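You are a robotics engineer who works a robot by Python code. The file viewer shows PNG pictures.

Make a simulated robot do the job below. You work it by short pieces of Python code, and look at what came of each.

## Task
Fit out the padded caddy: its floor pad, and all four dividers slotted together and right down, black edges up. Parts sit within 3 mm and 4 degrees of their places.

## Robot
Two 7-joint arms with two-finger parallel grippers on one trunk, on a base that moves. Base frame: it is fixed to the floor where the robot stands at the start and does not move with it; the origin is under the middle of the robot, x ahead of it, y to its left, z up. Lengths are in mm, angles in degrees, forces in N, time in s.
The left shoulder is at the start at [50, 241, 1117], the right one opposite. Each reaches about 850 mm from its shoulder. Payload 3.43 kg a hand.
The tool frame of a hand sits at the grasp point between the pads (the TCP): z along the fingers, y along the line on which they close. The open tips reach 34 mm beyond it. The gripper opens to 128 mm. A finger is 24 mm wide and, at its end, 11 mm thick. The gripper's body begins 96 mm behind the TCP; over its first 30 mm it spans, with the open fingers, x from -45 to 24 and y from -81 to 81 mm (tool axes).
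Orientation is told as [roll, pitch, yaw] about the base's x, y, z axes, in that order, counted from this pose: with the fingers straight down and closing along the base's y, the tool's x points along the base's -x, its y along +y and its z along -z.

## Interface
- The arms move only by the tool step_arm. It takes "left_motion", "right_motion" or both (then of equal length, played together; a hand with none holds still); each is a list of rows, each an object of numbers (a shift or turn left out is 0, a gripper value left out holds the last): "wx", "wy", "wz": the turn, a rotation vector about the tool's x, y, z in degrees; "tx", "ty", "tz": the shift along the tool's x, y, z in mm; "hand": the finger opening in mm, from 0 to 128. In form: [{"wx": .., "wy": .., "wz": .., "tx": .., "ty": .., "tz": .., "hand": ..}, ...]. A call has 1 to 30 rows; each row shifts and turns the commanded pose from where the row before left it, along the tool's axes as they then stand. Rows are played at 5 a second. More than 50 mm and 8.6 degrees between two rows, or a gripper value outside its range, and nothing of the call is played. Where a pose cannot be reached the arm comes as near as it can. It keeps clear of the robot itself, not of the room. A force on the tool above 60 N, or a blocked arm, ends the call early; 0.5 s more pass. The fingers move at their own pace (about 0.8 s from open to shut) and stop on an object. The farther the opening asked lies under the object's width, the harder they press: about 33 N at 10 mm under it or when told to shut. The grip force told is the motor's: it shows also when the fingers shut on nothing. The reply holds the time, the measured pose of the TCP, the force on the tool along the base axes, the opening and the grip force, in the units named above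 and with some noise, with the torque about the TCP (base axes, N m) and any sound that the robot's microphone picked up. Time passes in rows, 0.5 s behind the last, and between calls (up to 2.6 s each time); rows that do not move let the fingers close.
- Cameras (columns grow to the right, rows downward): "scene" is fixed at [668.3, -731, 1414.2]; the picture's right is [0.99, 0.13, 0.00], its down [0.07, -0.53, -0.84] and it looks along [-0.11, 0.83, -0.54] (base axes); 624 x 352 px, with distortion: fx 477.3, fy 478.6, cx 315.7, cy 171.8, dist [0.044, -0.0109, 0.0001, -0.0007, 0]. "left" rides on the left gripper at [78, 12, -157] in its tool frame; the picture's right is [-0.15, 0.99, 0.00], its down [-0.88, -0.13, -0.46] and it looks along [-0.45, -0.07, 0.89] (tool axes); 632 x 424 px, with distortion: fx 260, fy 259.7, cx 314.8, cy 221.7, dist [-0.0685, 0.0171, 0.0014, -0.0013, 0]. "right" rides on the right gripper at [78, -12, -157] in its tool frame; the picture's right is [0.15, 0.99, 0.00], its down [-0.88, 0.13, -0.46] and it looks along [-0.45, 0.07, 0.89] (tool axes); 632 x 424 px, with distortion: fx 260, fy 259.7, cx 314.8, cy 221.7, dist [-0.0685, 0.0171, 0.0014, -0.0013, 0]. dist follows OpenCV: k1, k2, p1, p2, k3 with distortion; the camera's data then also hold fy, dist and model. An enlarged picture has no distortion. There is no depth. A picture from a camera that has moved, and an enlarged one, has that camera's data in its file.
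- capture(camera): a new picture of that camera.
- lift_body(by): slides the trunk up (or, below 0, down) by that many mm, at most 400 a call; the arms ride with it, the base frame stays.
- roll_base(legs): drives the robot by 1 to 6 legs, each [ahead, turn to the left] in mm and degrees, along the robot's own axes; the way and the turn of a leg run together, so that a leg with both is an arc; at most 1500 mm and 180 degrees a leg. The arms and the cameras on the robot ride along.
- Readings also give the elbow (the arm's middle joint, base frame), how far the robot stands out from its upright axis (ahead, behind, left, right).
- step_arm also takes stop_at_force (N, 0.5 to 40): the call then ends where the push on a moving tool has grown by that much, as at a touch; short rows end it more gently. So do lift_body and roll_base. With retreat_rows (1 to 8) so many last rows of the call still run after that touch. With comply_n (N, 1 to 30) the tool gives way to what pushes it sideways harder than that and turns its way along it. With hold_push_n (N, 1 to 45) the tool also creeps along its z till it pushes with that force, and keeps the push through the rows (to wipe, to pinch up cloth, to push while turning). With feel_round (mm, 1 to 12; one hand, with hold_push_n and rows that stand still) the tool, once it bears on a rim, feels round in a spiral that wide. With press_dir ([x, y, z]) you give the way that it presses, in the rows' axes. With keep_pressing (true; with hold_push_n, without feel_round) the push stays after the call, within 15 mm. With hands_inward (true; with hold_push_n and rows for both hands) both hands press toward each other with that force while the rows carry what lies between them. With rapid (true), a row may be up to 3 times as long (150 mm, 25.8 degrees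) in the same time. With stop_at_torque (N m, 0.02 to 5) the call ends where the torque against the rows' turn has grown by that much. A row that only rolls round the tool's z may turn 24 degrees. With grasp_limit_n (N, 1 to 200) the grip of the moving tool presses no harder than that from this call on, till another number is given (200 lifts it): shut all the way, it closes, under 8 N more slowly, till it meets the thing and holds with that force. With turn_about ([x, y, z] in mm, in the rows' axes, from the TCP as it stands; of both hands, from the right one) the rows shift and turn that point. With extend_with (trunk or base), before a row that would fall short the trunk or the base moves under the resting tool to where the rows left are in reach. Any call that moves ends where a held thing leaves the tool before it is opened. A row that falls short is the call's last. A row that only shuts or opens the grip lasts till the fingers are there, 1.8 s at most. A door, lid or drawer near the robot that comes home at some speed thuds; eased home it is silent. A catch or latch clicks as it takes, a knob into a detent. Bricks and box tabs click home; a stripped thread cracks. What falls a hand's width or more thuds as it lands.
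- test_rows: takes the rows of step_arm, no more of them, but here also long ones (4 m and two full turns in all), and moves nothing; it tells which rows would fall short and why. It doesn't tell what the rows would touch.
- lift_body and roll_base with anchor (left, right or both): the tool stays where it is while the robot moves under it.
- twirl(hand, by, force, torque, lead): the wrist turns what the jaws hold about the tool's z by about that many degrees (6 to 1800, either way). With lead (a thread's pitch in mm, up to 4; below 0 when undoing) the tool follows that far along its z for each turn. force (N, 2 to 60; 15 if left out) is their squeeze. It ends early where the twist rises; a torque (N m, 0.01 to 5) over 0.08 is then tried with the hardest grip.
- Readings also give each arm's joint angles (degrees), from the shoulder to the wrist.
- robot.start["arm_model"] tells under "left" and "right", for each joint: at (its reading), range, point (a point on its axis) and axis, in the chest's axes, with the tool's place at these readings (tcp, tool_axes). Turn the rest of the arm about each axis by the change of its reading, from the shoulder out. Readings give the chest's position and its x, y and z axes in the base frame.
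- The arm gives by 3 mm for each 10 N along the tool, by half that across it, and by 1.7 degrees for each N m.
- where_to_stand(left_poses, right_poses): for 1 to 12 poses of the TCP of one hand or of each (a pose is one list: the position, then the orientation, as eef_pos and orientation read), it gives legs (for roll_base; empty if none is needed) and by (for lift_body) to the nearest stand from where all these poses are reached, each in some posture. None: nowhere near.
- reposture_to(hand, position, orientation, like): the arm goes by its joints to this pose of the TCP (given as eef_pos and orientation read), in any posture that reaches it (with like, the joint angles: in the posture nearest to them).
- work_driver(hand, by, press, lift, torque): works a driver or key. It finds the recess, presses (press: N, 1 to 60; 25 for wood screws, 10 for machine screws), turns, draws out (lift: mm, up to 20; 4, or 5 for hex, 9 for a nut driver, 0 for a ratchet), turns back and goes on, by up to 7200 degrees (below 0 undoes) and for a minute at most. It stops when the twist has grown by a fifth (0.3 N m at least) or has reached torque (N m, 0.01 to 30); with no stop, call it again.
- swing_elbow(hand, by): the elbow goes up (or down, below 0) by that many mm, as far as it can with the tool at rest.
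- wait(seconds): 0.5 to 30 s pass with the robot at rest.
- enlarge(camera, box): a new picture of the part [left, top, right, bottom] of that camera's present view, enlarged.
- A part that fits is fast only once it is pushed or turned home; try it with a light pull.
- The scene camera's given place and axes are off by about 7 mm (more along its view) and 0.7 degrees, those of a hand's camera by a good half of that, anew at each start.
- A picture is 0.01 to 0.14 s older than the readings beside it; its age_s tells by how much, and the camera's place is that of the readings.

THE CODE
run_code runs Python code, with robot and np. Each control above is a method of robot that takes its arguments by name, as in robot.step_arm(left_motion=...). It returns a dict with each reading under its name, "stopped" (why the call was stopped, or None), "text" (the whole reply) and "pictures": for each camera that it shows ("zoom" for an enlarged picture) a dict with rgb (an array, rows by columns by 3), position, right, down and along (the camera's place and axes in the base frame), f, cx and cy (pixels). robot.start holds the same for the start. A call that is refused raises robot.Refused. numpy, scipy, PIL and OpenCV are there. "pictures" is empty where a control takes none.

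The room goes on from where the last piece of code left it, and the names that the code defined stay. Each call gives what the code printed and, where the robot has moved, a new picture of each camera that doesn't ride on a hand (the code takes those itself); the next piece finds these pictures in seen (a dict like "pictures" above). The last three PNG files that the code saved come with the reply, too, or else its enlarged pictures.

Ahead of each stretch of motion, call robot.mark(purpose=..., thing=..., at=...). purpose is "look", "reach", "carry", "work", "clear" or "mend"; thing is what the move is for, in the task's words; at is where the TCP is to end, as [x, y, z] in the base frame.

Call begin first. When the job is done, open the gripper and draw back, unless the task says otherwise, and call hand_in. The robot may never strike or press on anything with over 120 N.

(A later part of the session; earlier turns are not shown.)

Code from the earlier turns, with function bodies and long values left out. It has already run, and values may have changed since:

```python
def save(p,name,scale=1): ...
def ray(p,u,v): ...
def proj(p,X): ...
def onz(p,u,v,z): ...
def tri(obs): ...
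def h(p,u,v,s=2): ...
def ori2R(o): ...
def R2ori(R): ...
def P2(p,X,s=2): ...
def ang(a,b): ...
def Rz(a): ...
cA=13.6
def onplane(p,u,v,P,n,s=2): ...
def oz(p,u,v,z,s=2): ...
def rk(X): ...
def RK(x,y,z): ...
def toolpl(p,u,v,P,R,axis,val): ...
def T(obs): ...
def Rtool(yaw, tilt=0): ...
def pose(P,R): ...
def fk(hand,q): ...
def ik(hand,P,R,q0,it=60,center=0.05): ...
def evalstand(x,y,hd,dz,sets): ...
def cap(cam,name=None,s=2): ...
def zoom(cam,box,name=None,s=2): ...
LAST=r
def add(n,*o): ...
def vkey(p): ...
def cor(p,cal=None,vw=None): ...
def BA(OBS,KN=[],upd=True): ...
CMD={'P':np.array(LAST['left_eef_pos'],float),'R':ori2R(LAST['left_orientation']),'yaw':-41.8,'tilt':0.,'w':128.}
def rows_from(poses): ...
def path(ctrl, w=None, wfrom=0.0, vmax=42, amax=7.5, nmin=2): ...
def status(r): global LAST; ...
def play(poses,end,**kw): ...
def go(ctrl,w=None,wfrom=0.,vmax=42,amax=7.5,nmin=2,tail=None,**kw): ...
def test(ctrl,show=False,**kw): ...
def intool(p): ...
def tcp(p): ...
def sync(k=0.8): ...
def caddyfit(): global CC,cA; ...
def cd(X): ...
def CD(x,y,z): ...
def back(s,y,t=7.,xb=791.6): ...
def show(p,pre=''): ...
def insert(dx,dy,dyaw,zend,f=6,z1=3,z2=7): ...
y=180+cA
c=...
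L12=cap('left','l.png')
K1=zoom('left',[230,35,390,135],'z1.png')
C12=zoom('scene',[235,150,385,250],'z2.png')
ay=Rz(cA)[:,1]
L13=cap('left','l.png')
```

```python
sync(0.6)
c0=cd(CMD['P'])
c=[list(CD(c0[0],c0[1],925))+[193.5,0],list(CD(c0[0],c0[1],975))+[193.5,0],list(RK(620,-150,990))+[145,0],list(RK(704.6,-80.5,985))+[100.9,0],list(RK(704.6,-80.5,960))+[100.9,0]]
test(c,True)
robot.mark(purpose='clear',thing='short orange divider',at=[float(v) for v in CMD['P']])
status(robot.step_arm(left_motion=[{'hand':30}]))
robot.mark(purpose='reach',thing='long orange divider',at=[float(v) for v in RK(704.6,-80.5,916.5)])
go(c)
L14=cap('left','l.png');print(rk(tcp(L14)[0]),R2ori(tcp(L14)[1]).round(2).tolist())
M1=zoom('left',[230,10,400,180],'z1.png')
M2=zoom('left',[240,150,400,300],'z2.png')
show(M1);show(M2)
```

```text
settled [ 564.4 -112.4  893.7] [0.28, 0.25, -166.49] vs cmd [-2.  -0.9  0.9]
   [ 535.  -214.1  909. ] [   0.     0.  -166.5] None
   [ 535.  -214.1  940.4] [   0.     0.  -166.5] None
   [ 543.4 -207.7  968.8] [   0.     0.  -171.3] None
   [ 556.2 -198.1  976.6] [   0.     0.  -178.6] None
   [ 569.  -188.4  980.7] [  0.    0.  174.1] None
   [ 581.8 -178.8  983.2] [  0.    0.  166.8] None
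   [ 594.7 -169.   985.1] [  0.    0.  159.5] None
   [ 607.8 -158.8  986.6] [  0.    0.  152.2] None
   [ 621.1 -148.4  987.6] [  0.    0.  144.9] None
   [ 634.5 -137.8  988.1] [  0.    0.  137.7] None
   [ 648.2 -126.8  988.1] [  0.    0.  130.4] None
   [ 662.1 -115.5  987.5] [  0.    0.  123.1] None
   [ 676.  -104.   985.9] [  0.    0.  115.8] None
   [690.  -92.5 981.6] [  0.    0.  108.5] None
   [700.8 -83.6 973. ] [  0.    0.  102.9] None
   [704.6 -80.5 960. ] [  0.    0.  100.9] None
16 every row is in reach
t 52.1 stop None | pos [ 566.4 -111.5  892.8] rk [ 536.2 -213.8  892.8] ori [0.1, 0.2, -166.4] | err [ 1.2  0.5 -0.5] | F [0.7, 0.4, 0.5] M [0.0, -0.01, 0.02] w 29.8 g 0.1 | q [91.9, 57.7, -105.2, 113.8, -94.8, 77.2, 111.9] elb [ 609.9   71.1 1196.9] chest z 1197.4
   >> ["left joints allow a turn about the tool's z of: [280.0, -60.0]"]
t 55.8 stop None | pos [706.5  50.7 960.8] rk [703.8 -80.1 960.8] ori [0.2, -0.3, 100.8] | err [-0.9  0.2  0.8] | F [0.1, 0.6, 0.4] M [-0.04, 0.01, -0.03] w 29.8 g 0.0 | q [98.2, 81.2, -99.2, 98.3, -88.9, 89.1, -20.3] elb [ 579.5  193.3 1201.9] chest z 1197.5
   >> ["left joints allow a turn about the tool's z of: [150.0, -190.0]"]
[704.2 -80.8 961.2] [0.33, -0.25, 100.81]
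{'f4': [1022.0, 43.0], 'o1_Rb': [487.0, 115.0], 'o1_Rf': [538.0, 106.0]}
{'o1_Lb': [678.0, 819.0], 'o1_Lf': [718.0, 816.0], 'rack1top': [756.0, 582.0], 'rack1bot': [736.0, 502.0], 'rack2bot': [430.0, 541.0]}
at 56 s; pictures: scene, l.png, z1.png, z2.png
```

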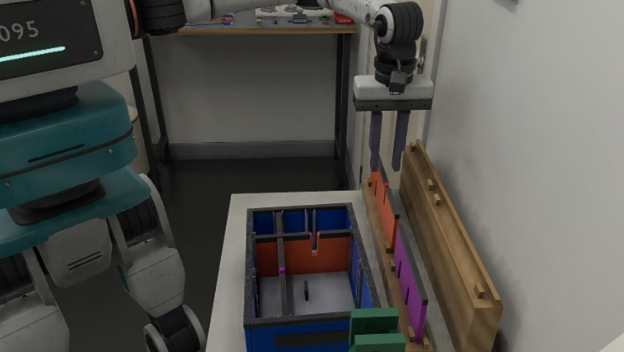

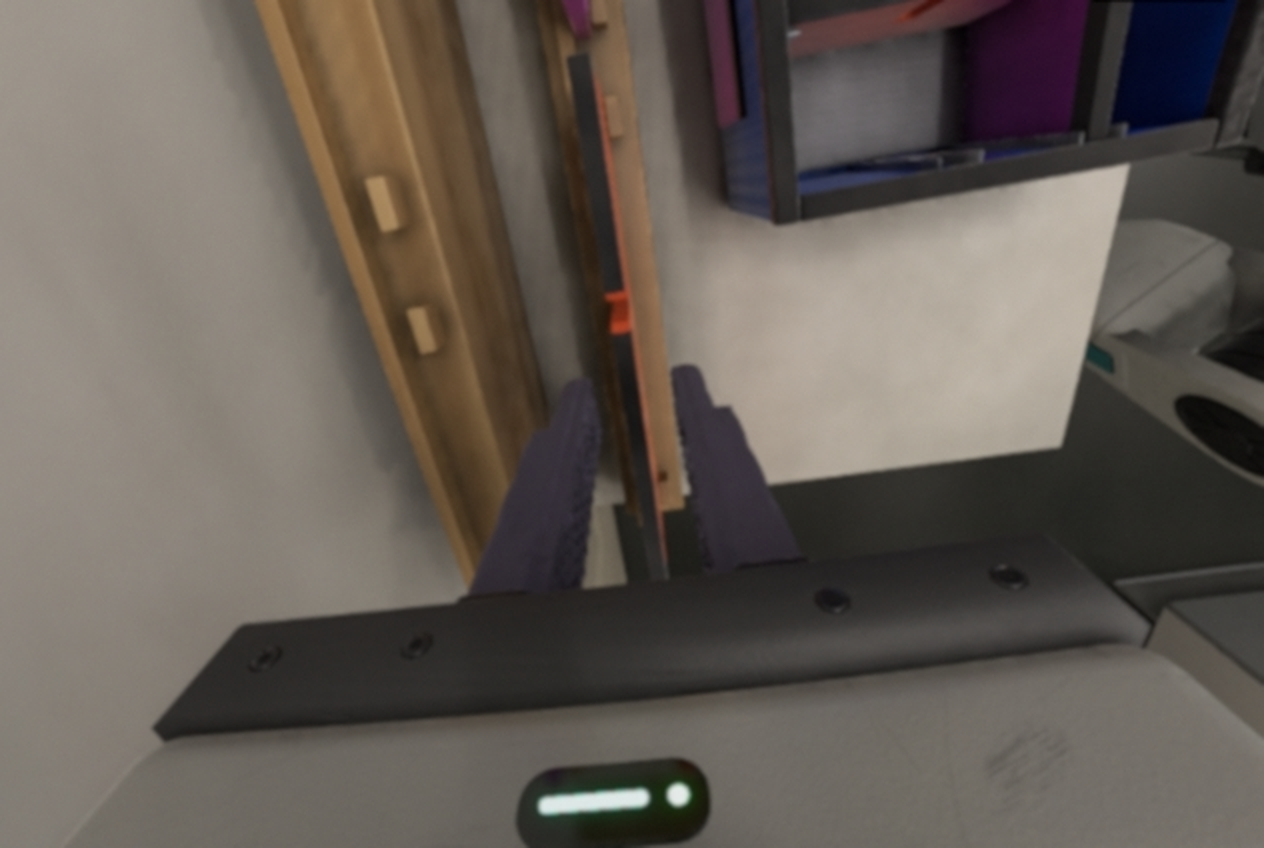

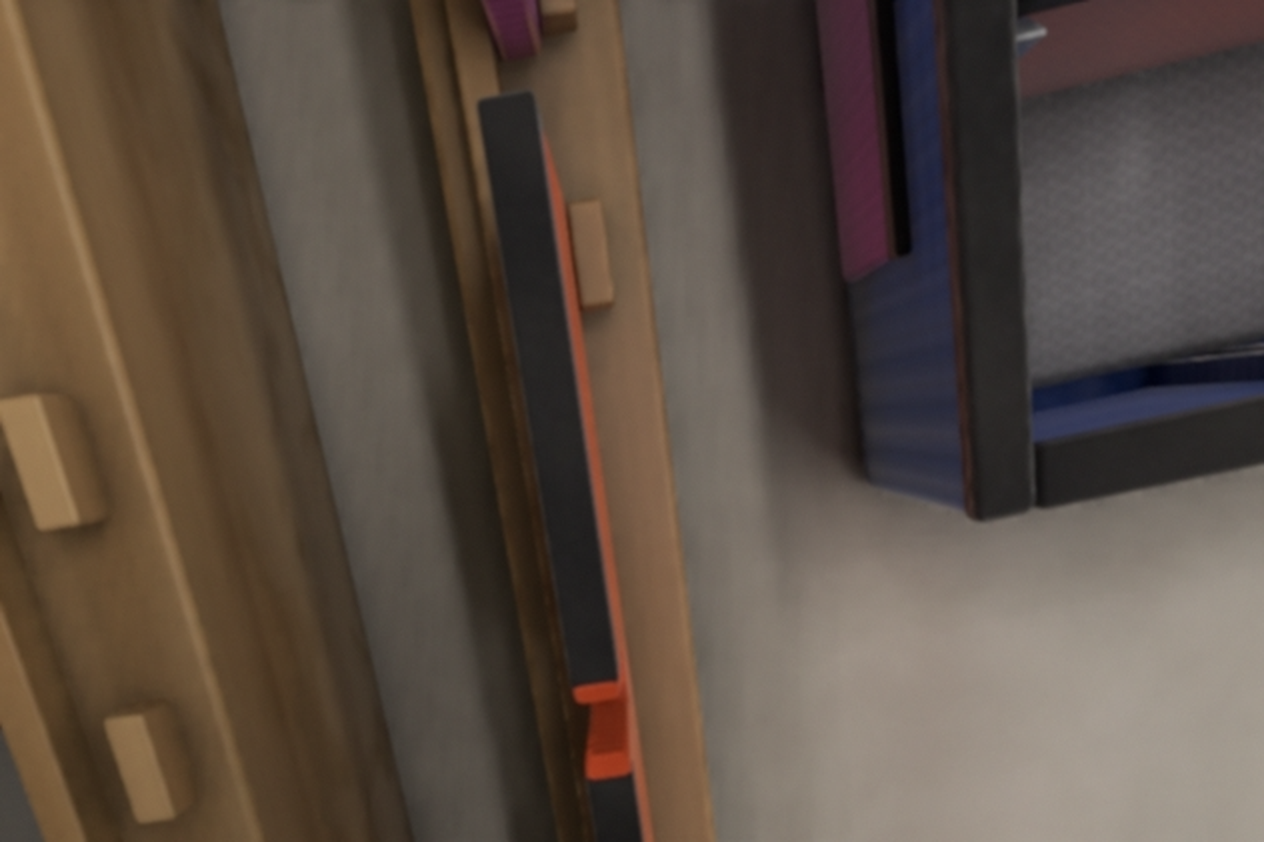

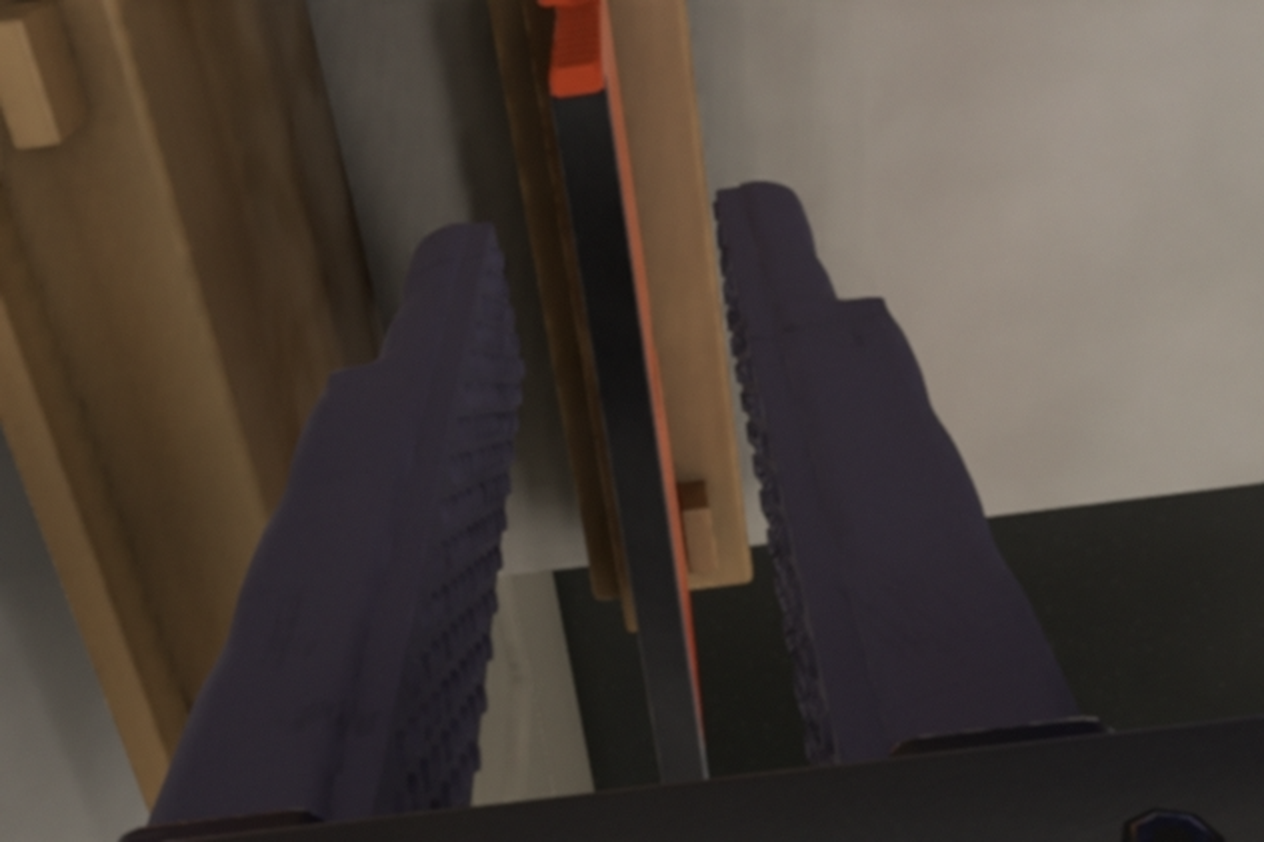

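```python
q=np.array([rk(oz(p,u,v,909)) for p,u,v in [(M1,506,96),(M1,594,684),(M2,580,96),(M2,682,778)]]);print(q)
yc=np.mean([q[0,1]+118.5,(q[1,1]+q[2,1])/2+30.2]); k=np.polyfit(q[:,1],q[:,0],1); xc=np.polyval(k,yc); yw=100.6-np.degrees(k[0]); print(xc,yc,yw)
assert abs(xc-704.6)<2.5 and abs(yc+80.5)<3 and abs(yw-100.8)<.7
sync(0.6)
go([list(RK(xc,yc,916.3))+[yw,0]],vmax=20,tail=[None,0])
L15=cap('left','l.png');print(rk(tcp(L15)[0]),R2ori(tcp(L15)[1]).round(2).tolist())
```

```text
[[ 705.8 -200.5  909. ]
 [ 706.1 -120.   909. ]
 [ 705.7 -103.5  909. ]
 [ 706.    27.7  909. ]]
705.8817109050037 -81.79914422927484 100.57283286096917
settled [707.   50.2 961.2] [0.33, -0.25, 100.81] vs cmd [-0.3 -0.3  1.2]
t 57.7 stop None | pos [708.5  50.3 915.7] rk [705.7 -80.9 915.7] ori [-0.2, -0.3, 100.6] | err [-0.4  0.9 -0.6] | F [0.2, -0.7, 0.3] M [-0.03, -0.04, 0.01] w 6.7 g 33.2 | q [93.0, 80.6, -101.3, 97.7, -90.9, 81.9, -20.5] elb [ 583.1  189.2 1196. ] chest z 1197.4
   >> ["left joints allow a turn about the tool's z of: [150.0, -190.0]"]
[705.6 -80.7 917. ] [-0.04, -0.27, 100.56]
at 58 s; pictures: scene, l.png
```

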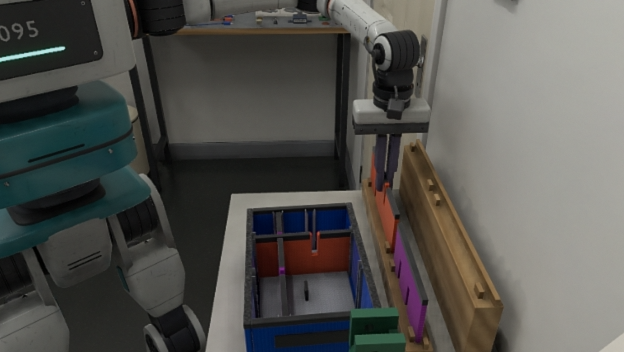

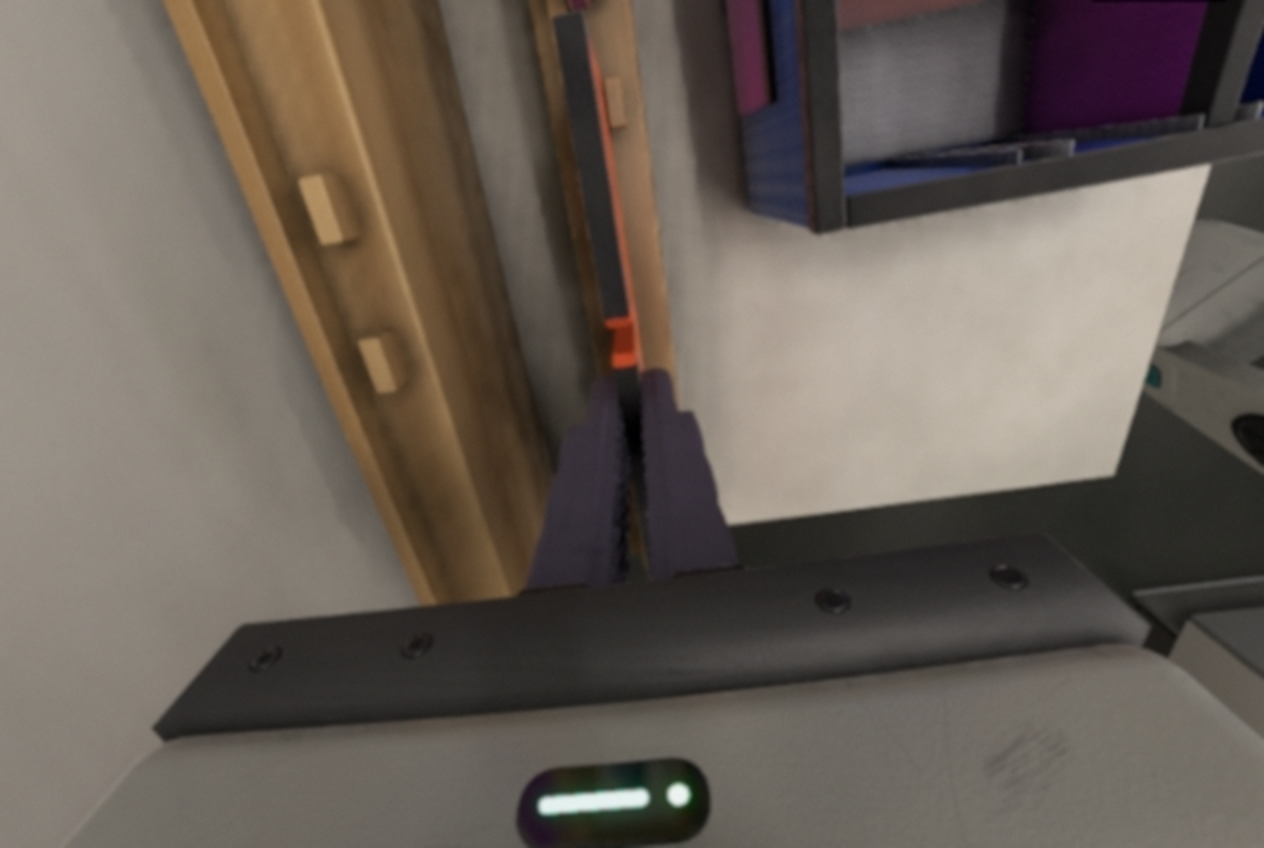

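```python
y=90+cA
c=[list(RK(xc,yc,970))+[yw,0],list(RK(xc,yc,1035))+[yw,0],list(RK(625,-170,1045))+[102,0],list(CD(18.2,1.8,1038))+[y,0],list(CD(18.2,1.8,997))+[y,0]]
poses,end=path(c,vmax=38)
for P,R,w in poses: print(rk(P+R@[119,0,99]),end=' ')
robot.mark(purpose='carry',thing='long orange divider',at=[float(v) for v in CD(18.2,1.8,892.5)])
go(c,vmax=38)
L16=cap('left','l.png');print(cd(tcp(L16)[0]),cd(LAST['left_eef_pos']),R2ori(tcp(L16)[1]).round(2).tolist())
N1=zoom('left',[230,0,390,100],'z1.png')
C16=zoom('scene',[250,180,380,335],'z2.png')
```

```text
[ 705.8 -200.8  830.8] [ 705.8 -200.8  857.7] [ 705.8 -200.8  892.6] [ 699.7 -207.7  924.9] [ 679.  -231.1  938.5] [ 656.6 -256.8  942.2] [ 635.1 -283.7  943.7] [ 615.2 -311.8  943.8] [ 597.  -340.9  942.1] [ 580.3 -369.1  932.2] [ 572.2 -382.5  911.3] [ 571.4 -384.   898. ] t 60.5 stop None | pos [ 605.7 -157.2  995.3] rk [ 566.4 -265.9  995.3] ori [-0.2, -0.2, 103.3] | err [ 1.2 -0.6 -1.7] | F [-0.1, 0.7, 0.3] M [0.01, -0.03, 0.01] w 6.7 g 33.1 | q [99.7, 50.5, -96.4, 100.2, -83.8, 90.1, 14.5] elb [ 606.    30.9 1227.5] chest z 1197.0
   >> ["left joints allow a turn about the tool's z of: [180.0, -160.0]"]
[ 18.9   2.6 996.3] [ 19.2   1.  995.3] [-0.0, -0.06, 103.22]
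at 61 s; pictures: scene, l.png, z1.png, z2.png
```

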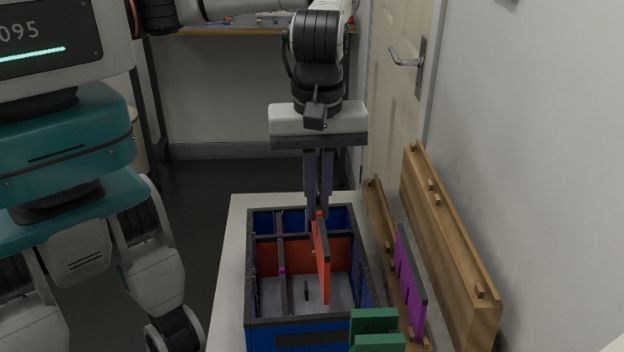

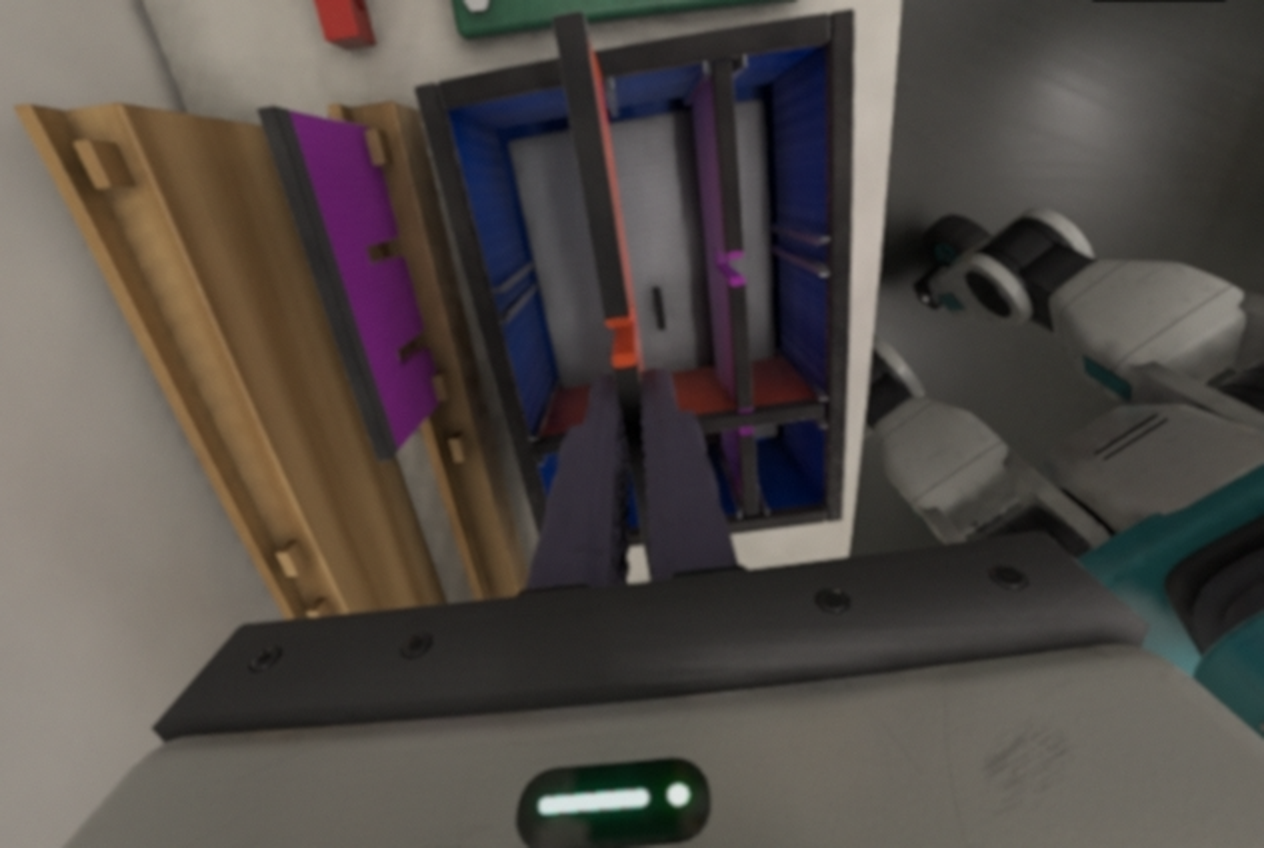

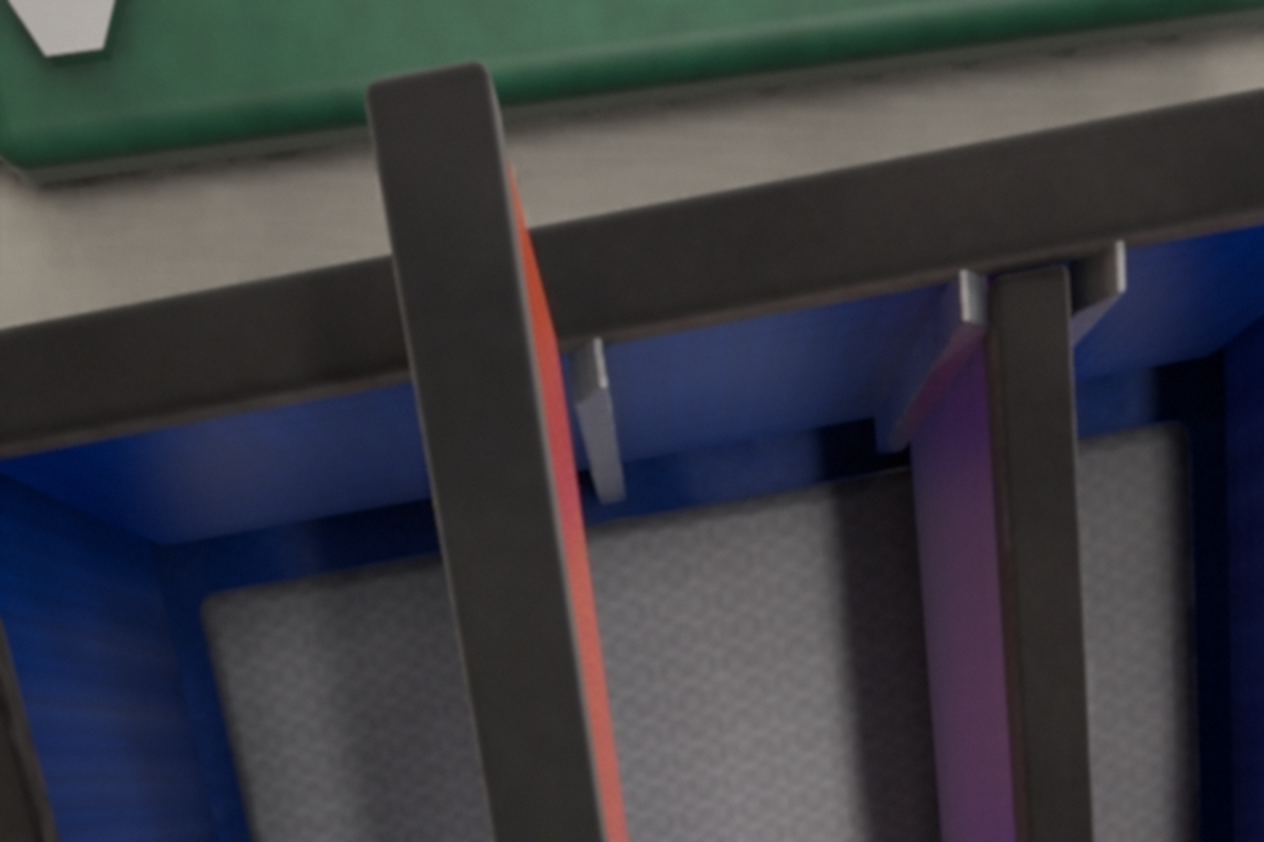

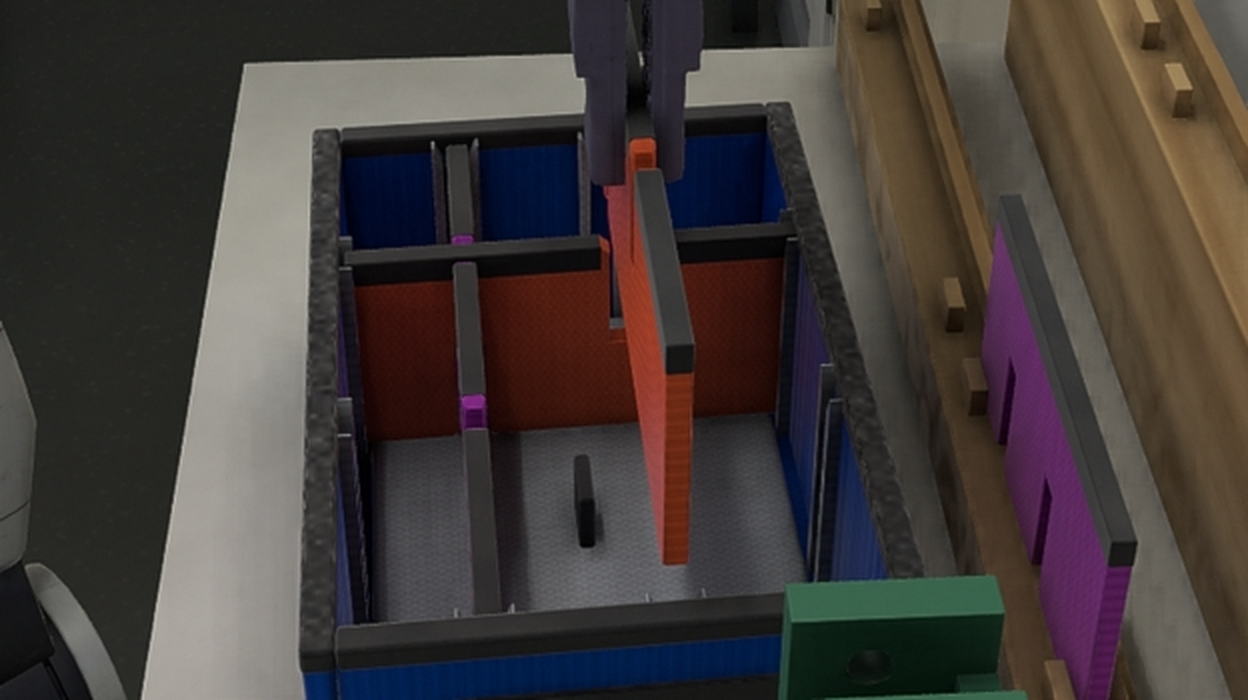

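```python
print('rails',[cd(oz(N1,u,v,887)) for u,v in [(597,339),(604,387),(963,270),(966,320),(1120,241),(1121,290)]])
for o in ([h(N1,366,86),h(C16,693,345)],[h(N1,486,60),h(C16,668,346)]):
    g=T(o); print(cd(g[0]),g[1])
print('top',[cd(oz(N1,u,v,988.7)) for u,v in [(366,86),(486,60),(494,840),(605,840)]])
print('bottom',[cd(onplane(C16,u,v,CD(0,-118.5,0),ay)) for u,v in [(666,562),(687,561)]],'scene rails',[cd(oz(C16,u,v,887.3)) for u,v in [(647,594),(704,589)]])
```

```text
rails [array([  10.3, -118.7,  887. ]), array([  10.3, -114.2,  887. ]), array([ -30.5, -118.7,  887. ]), array([ -30.5, -114.2,  887. ]), array([ -47.7, -118.7,  887. ]), array([ -47.6, -114.3,  887. ])]
[  22.  -117.5  988.8] [0.4, 0.4]
[  14.5 -117.6  989.2] [0.1, 0.1]
top [array([  22.4, -117.6,  988.7]), array([  14.4, -117.7,  988.7]), array([ 22.6, -72.3, 988.7]), array([ 14.3, -71. , 988.7])]
bottom [array([  15.2, -118.5,  904.1]), array([  21.5, -118.5,  903.8])] scene rails [array([  10. , -115.4,  887.3]), array([  27.5, -115.2,  887.3])]
at 61 s; pictures: none, as the robot has not moved
```

```python
r=insert(0.0,0.5,0.15,887)
L17=cap('left','l.png');print(cd(tcp(L17)[0]),cd(LAST['left_eef_pos']),R2ori(tcp(L17)[1]).round(2).tolist())
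C17=zoom('scene',[225,180,400,345],'z2.png')
O1=zoom('left',[170,110,580,250],'z1.png')
```

```text
t 66.1 stop stopped in row 25 (left hand): the force on the tool changed by as much as was asked; the commanded pose now lies on the row's line, as far along as the tool got | pos [ 604.6 -155.8  892. ] rk [ 565.6 -264.4  892. ] ori [-0.1, -0.2, 103.6] | err [0. 0. 0.] | F [-0.1, -0.7, 0.6] M [0.11, 0.04, -0.01] w 6.7 g 33.1 | q [89.5, 49.6, -101.7, 99.2, -92.4, 78.4, 15.4] elb [ 607.7   23.9 1190. ] chest z 1198.2
   >> ["left joints allow a turn about the tool's z of: [180.0, -150.0]", "stopped in row 25 (left hand): the force on the tool changed by as much as was asked; the commanded pose now lies on the row's line, as far along as the tool got"]
[ 19.7   2.9 892.8] [ 18.5   2.6 892. ] [-0.11, -0.24, 103.65]
at 66 s; pictures: scene, l.png, z2.png, z1.png
```

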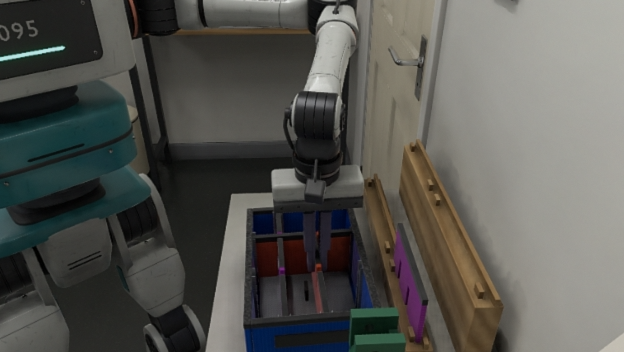

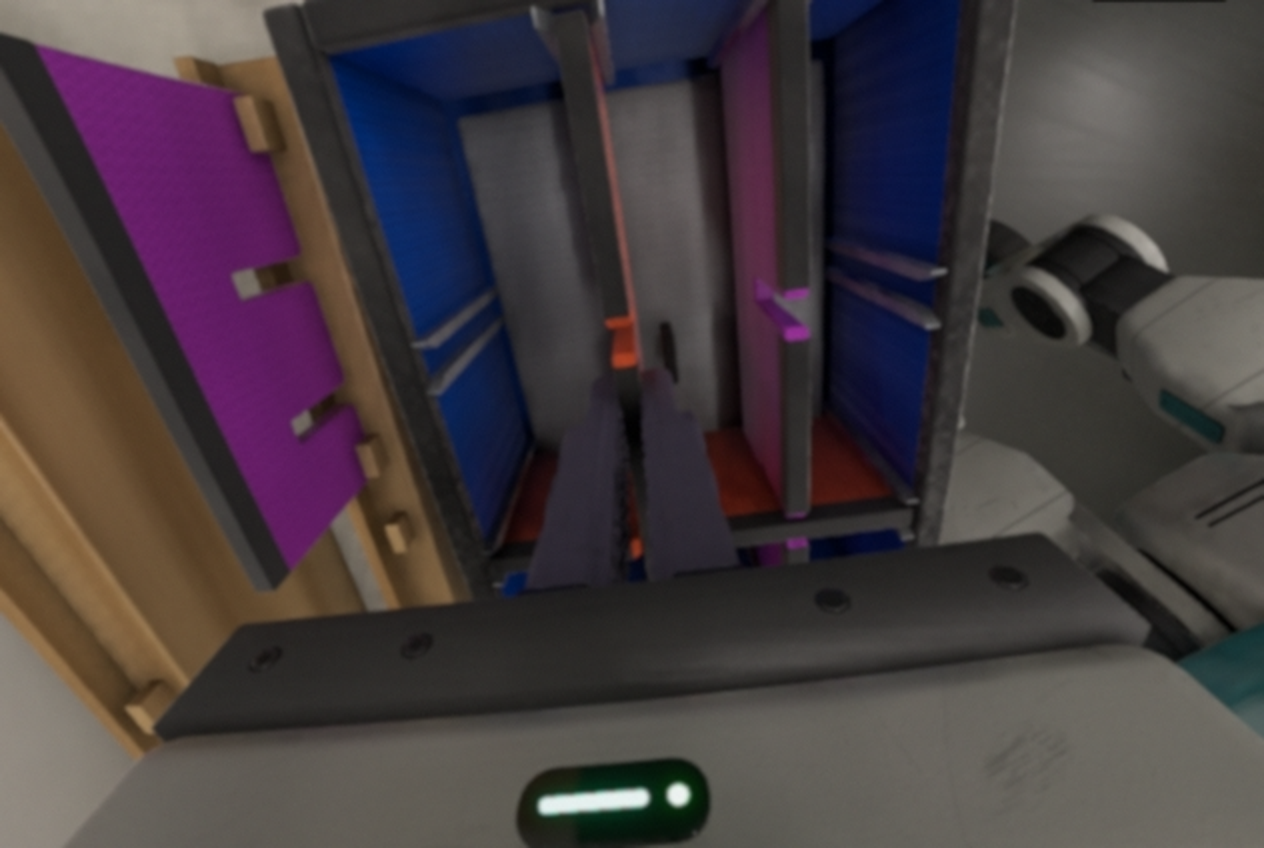

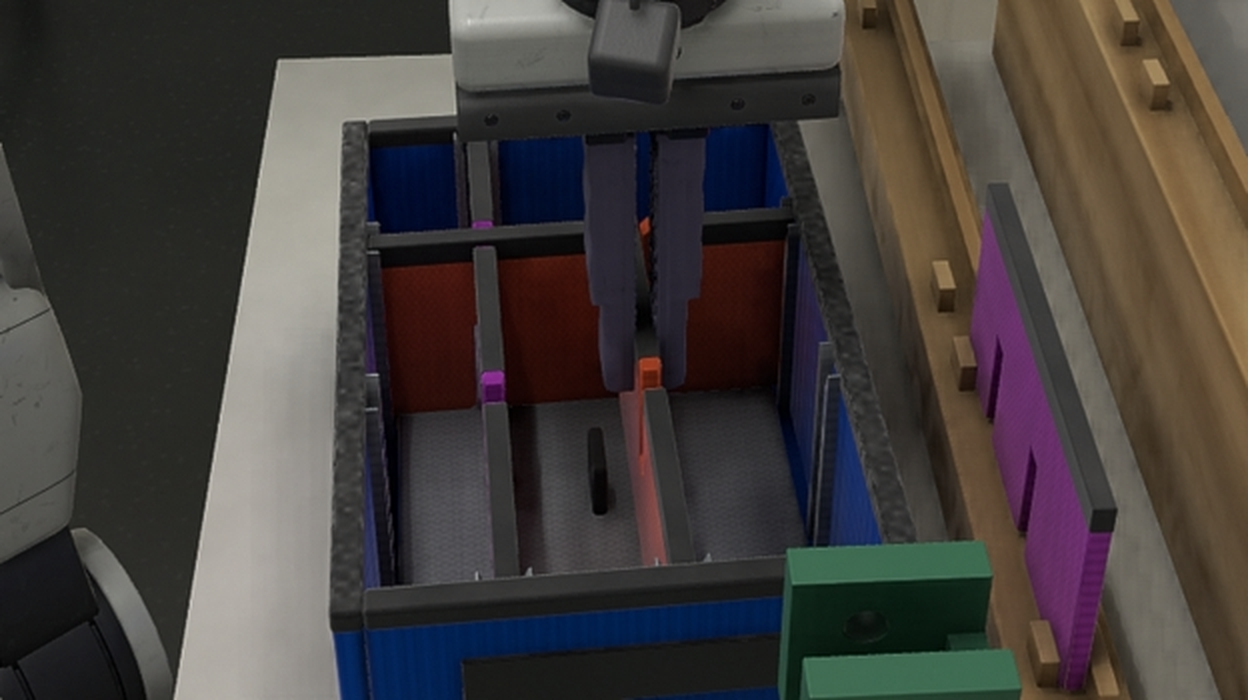

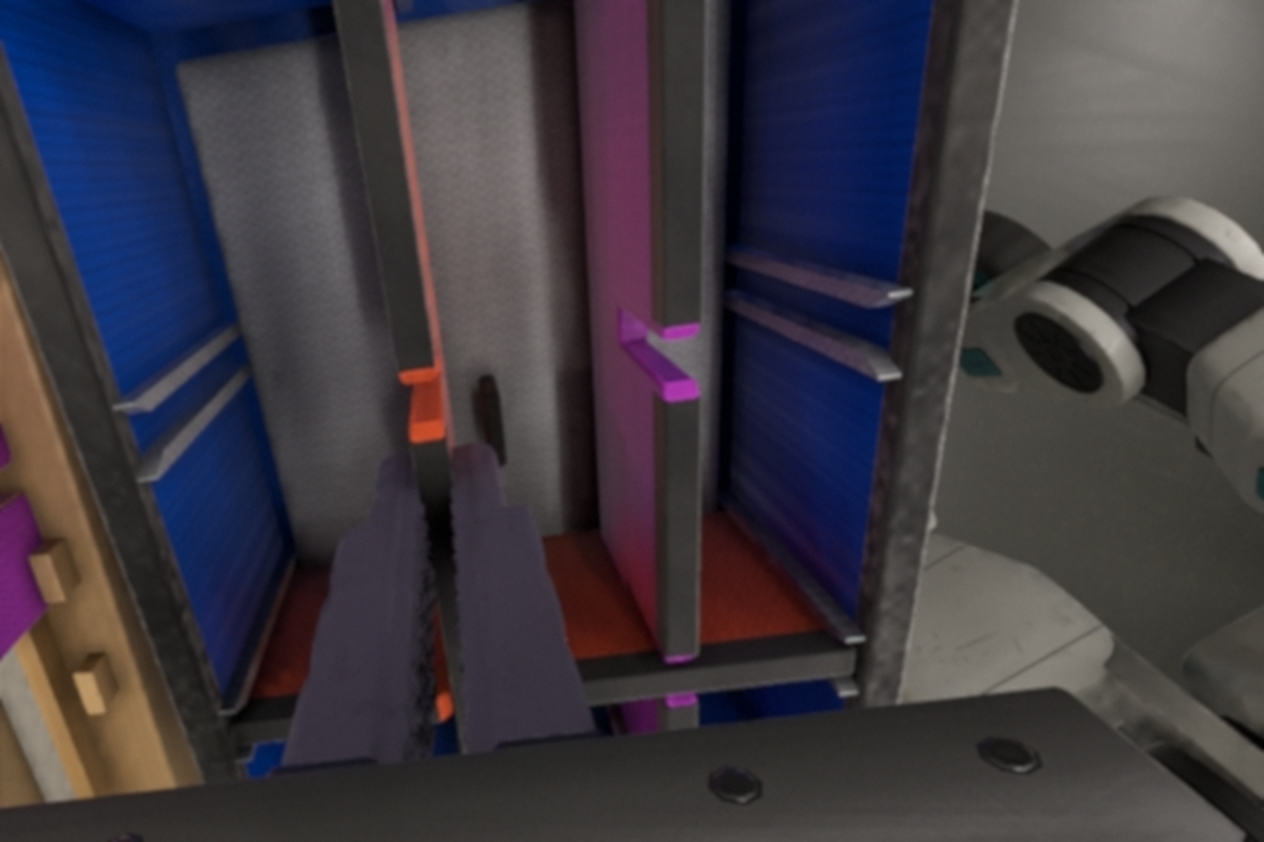

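```python
print('slots',[cd(oz(O1,u,v,885.3)) for u,v in [(415,370),(428,439),(681,324),(681,399)]],'rails',[cd(oz(O1,u,v,887)) for u,v in [(114,408),(139,480),(910,293),(900,376)]])
sync(0.6)
c0=cd(CMD['P'])
c=[list(CD(c0[0],c0[1],925))+[103.5,0],list(CD(c0[0],c0[1],975))+[103.5,0],list(RK(680,-290,990))+[101,0],list(RK(705.5,-295,960))+[100.65,0]]
test(c,True,vmax=36)
robot.mark(purpose='clear',thing='long orange divider',at=[float(v) for v in CMD['P']])
status(robot.step_arm(left_motion=[{'hand':30}]))
robot.mark(purpose='reach',thing='short purple divider',at=[float(v) for v in RK(705.5,-295,916.5)])
go(c,vmax=36)
L18=cap('left','l.png');print(rk(tcp(L18)[0]),R2ori(tcp(L18)[1]).round(2).tolist())
Q1=zoom('left',[230,50,400,280],'z1.png')
show(Q1)
```

```text
slots [array([ 20. , -36.8, 885.3]), array([ 19.5, -21. , 885.3]), array([-36.9, -38.4, 885.3]), array([-36.9, -22.2, 885.3])] rails [array([ 86.6, -38.3, 887. ]), array([ 86.6, -21.2, 887. ]), array([-82.6, -38.4, 887. ]), array([-82.9, -21.1, 887. ])]
settled [ 605.7 -155.3  892.8] [-0.11, -0.24, 103.65] vs cmd [1.1 0.5 0.8]
   [ 566.3 -264.2  905.9] [  0.    0.  103.6] None
   [ 566.3 -264.2  932.8] [  0.    0.  103.5] None
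   [ 573.5 -265.8  965.6] [  0.    0.  103.3] None
   [ 604.6 -272.9  979.2] [  0.    0.  102.7] None
   [ 638.3 -280.5  983.9] [  0.    0.  101.9] None
   [ 672.2 -288.   980.6] [  0.    0.  101.2] None
   [ 695.9 -293.1  969.2] [  0.    0.  100.8] None
   [ 705.5 -295.   960. ] [  0.    0.  100.7] None
8 every row is in reach
t 66.8 stop None | pos [ 605.2 -156.9  892.1] rk [ 566.  -265.5  892.1] ori [-0.1, -0.2, 103.6] | err [-0.  -1.4 -0.4] | F [-0.4, -0.2, -0.3] M [-0.05, 0.05, 0.02] w 29.7 g 0.0 | q [89.4, 49.6, -101.7, 99.0, -92.3, 78.4, 15.2] elb [ 607.7   23.9 1190. ] chest z 1198.2
   >> ["left joints allow a turn about the tool's z of: [180.0, -150.0]"]
t 68.9 stop None | pos [ 747.7 -159.6  960.1] rk [ 705.6 -294.4  960.1] ori [0.0, 0.3, 100.8] | err [-0.   0.6  0.1] | F [-0.7, -0.2, 0.3] M [0.02, -0.02, 0.0] w 29.7 g 0.0 | q [92.9, 42.8, -95.8, 64.1, -86.3, 87.3, -16.2] elb [ 602.6  -12.6 1206.9] chest z 1198.2
   >> ["left joints allow a turn about the tool's z of: [150.0, -190.0]"]
[ 704.  -294.8  960.2] [0.22, 0.36, 100.72]
{'s3': [1249.0, 9.0], 's4': [1163.0, 30.0], 'f1': [906.0, 437.0], 'f2': [910.0, 502.0], 'f3': [927.0, 719.0], 'f4': [929.0, 767.0], 'p1_Lb': [657.0, 781.0], 'p1_Lf': [683.0, 778.0], 'p1_Rb': [542.0, 85.0], 'p1_Rf': [581.0, 78.0]}
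at 69 s; pictures: scene, l.png, z1.png
```

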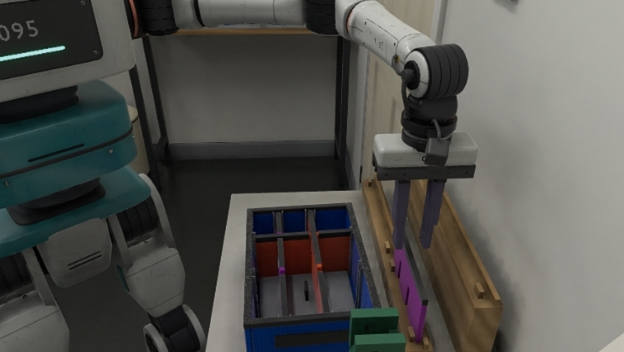

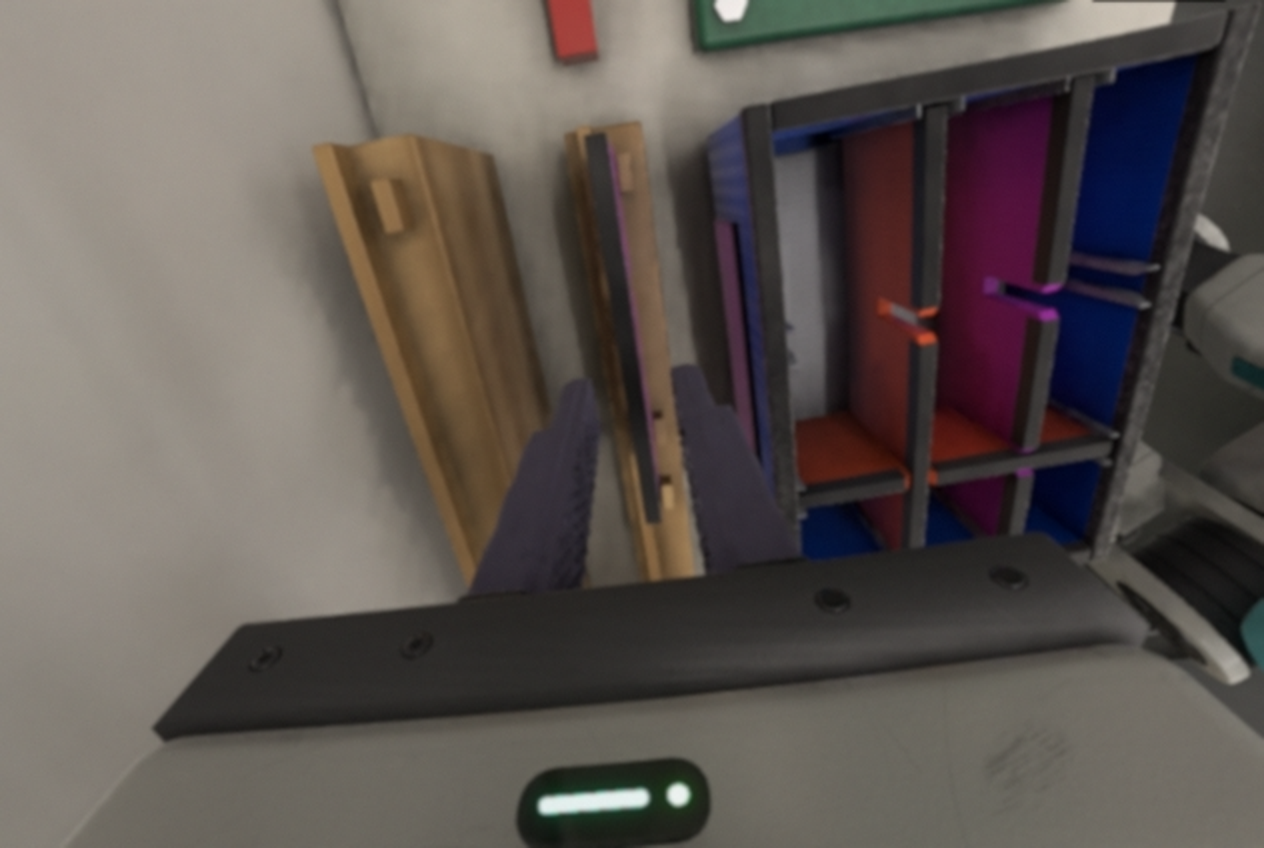

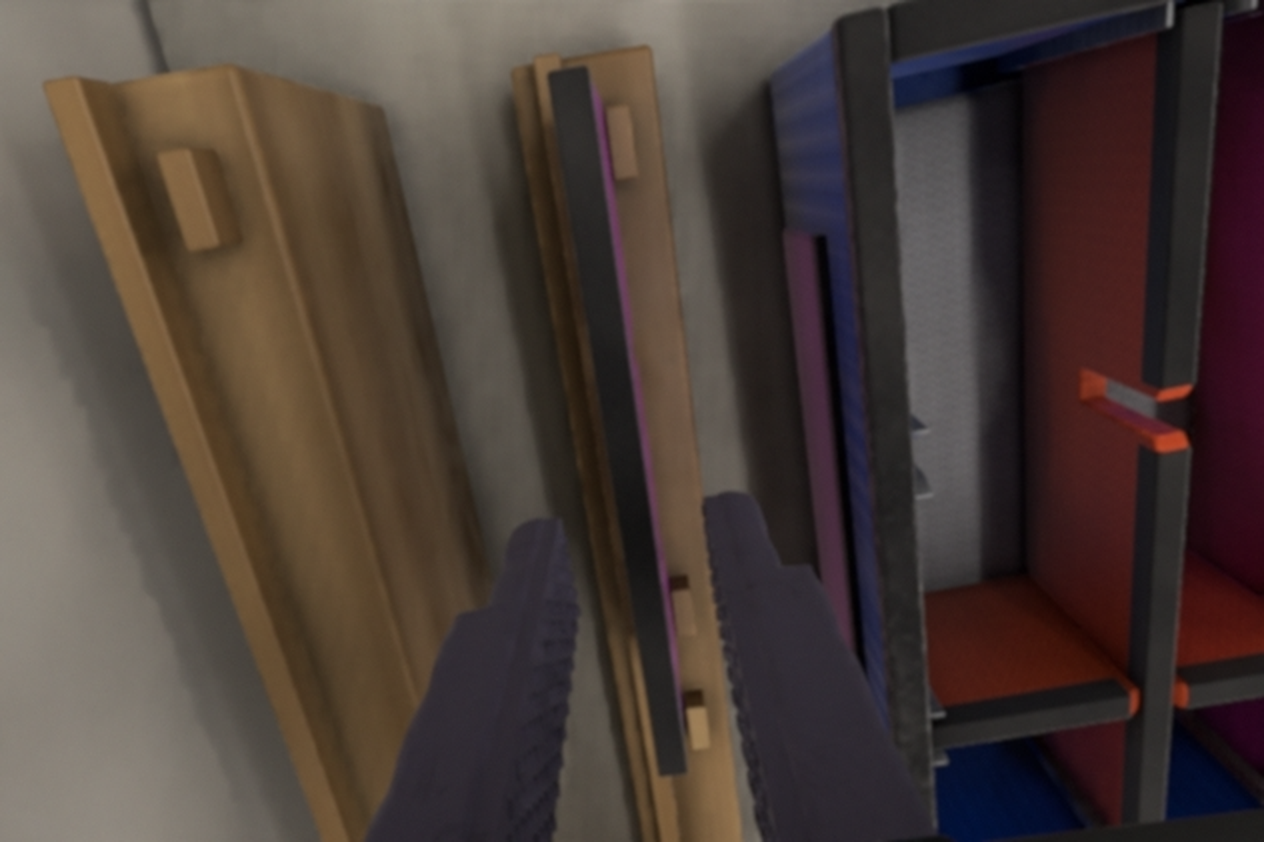

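```python
q=np.array([rk(oz(Q1,u,v,909)) for u,v in [(568,69),(673,773)]]);print(q)
yc=q[:,1].mean()+10.8; k=np.polyfit(q[:,1],q[:,0],1); xc=np.polyval(k,yc); yw=100.6-np.degrees(k[0]); print(xc,yc,yw)
assert abs(xc-705.5)<2.5 and abs(yc+295)<3 and abs(yw-100.7)<.7
sync(0.7)
go([list(RK(xc,yc,916.3))+[yw,0]],vmax=20,tail=[None,0])
L19=cap('left','l.png');print(rk(tcp(L19)[0]),R2ori(tcp(L19)[1]).round(2).tolist())
y=180+cA
c=[list(RK(xc,yc,970))+[yw,0],list(RK(xc,yc,1035))+[yw,0],list(RK(630,-290,1048))+[140,0],list(CD(-10.8,-30.2,1040))+[y,0],list(CD(-10.8,-30.2,997))+[y,0]]
test(c)
poses,end=path(c,vmax=38)
for P,R,w in poses: print(rk(P+R@[94,0,99]),rk(P+R@[-73,0,99]))
```

```text
[[ 703.9 -390.9  909. ]
 [ 704.  -224.4  909. ]]
703.9654931656579 -296.84420046030266 100.56516689894794
settled [ 746.2 -160.3  960.2] [0.22, 0.36, 100.72] vs cmd [-1.5 -0.1  0.2]
t 71.2 stop None | pos [ 748.3 -162.6  916.1] rk [ 705.6 -297.5  916.1] ori [0.1, -0.1, 100.9] | err [ 1.7 -0.3 -0.2] | F [0.2, 0.5, 0.5] M [-0.02, -0.03, -0.02] w 6.8 g 32.7 | q [90.5, 41.1, -99.8, 62.2, -85.3, 82.0, -16.7] elb [ 599.9  -20.  1194.3] chest z 1195.0
   >> ["left joints allow a turn about the tool's z of: [150.0, -190.0]"]
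[ 704.2 -297.7  915.4] [0.08, -0.12, 100.71]
17 every row is in reach
[ 703.9 -390.8  831.8] [ 704.  -223.8  831.8]
[ 703.9 -390.8  860.8] [ 704.  -223.8  860.8]
[ 703.9 -390.8  898.4] [ 704.  -223.8  898.4]
[ 702.8 -389.7  929.1] [ 689.2 -223.3  929.1]
[ 700.9 -386.6  938.5] [ 665.9 -223.4  938.5]
[ 698.7 -382.   942.5] [ 642.8 -224.7  942.5]
[ 696.1 -376.2  944.5] [ 620.3 -227.4  944.5]
[ 693.  -369.5  945.8] [ 598.6 -231.7  945.8]
[ 689.2 -362.   946.4] [ 577.8 -237.6  946.4]
[ 684.6 -353.6  946.5] [ 558.  -244.7  946.5]
[ 678.9 -344.6  946.1] [ 539.3 -252.9  946.1]
[ 672.  -335.   945.3] [ 521.7 -262.2  945.3]
[ 663.8 -324.8  943.7] [ 505.4 -272.1  943.7]
[ 654.1 -314.2  939.7] [ 490.2 -282.5  939.7]
[ 642.9 -303.4  930.8] [ 476.2 -293.   930.8]
[ 633.5 -295.2  912.4] [ 466.6 -301.   912.4]
[ 631.9 -293.8  898. ] [ 465.1 -302.2  898. ]
at 71 s; pictures: scene, l.png
```

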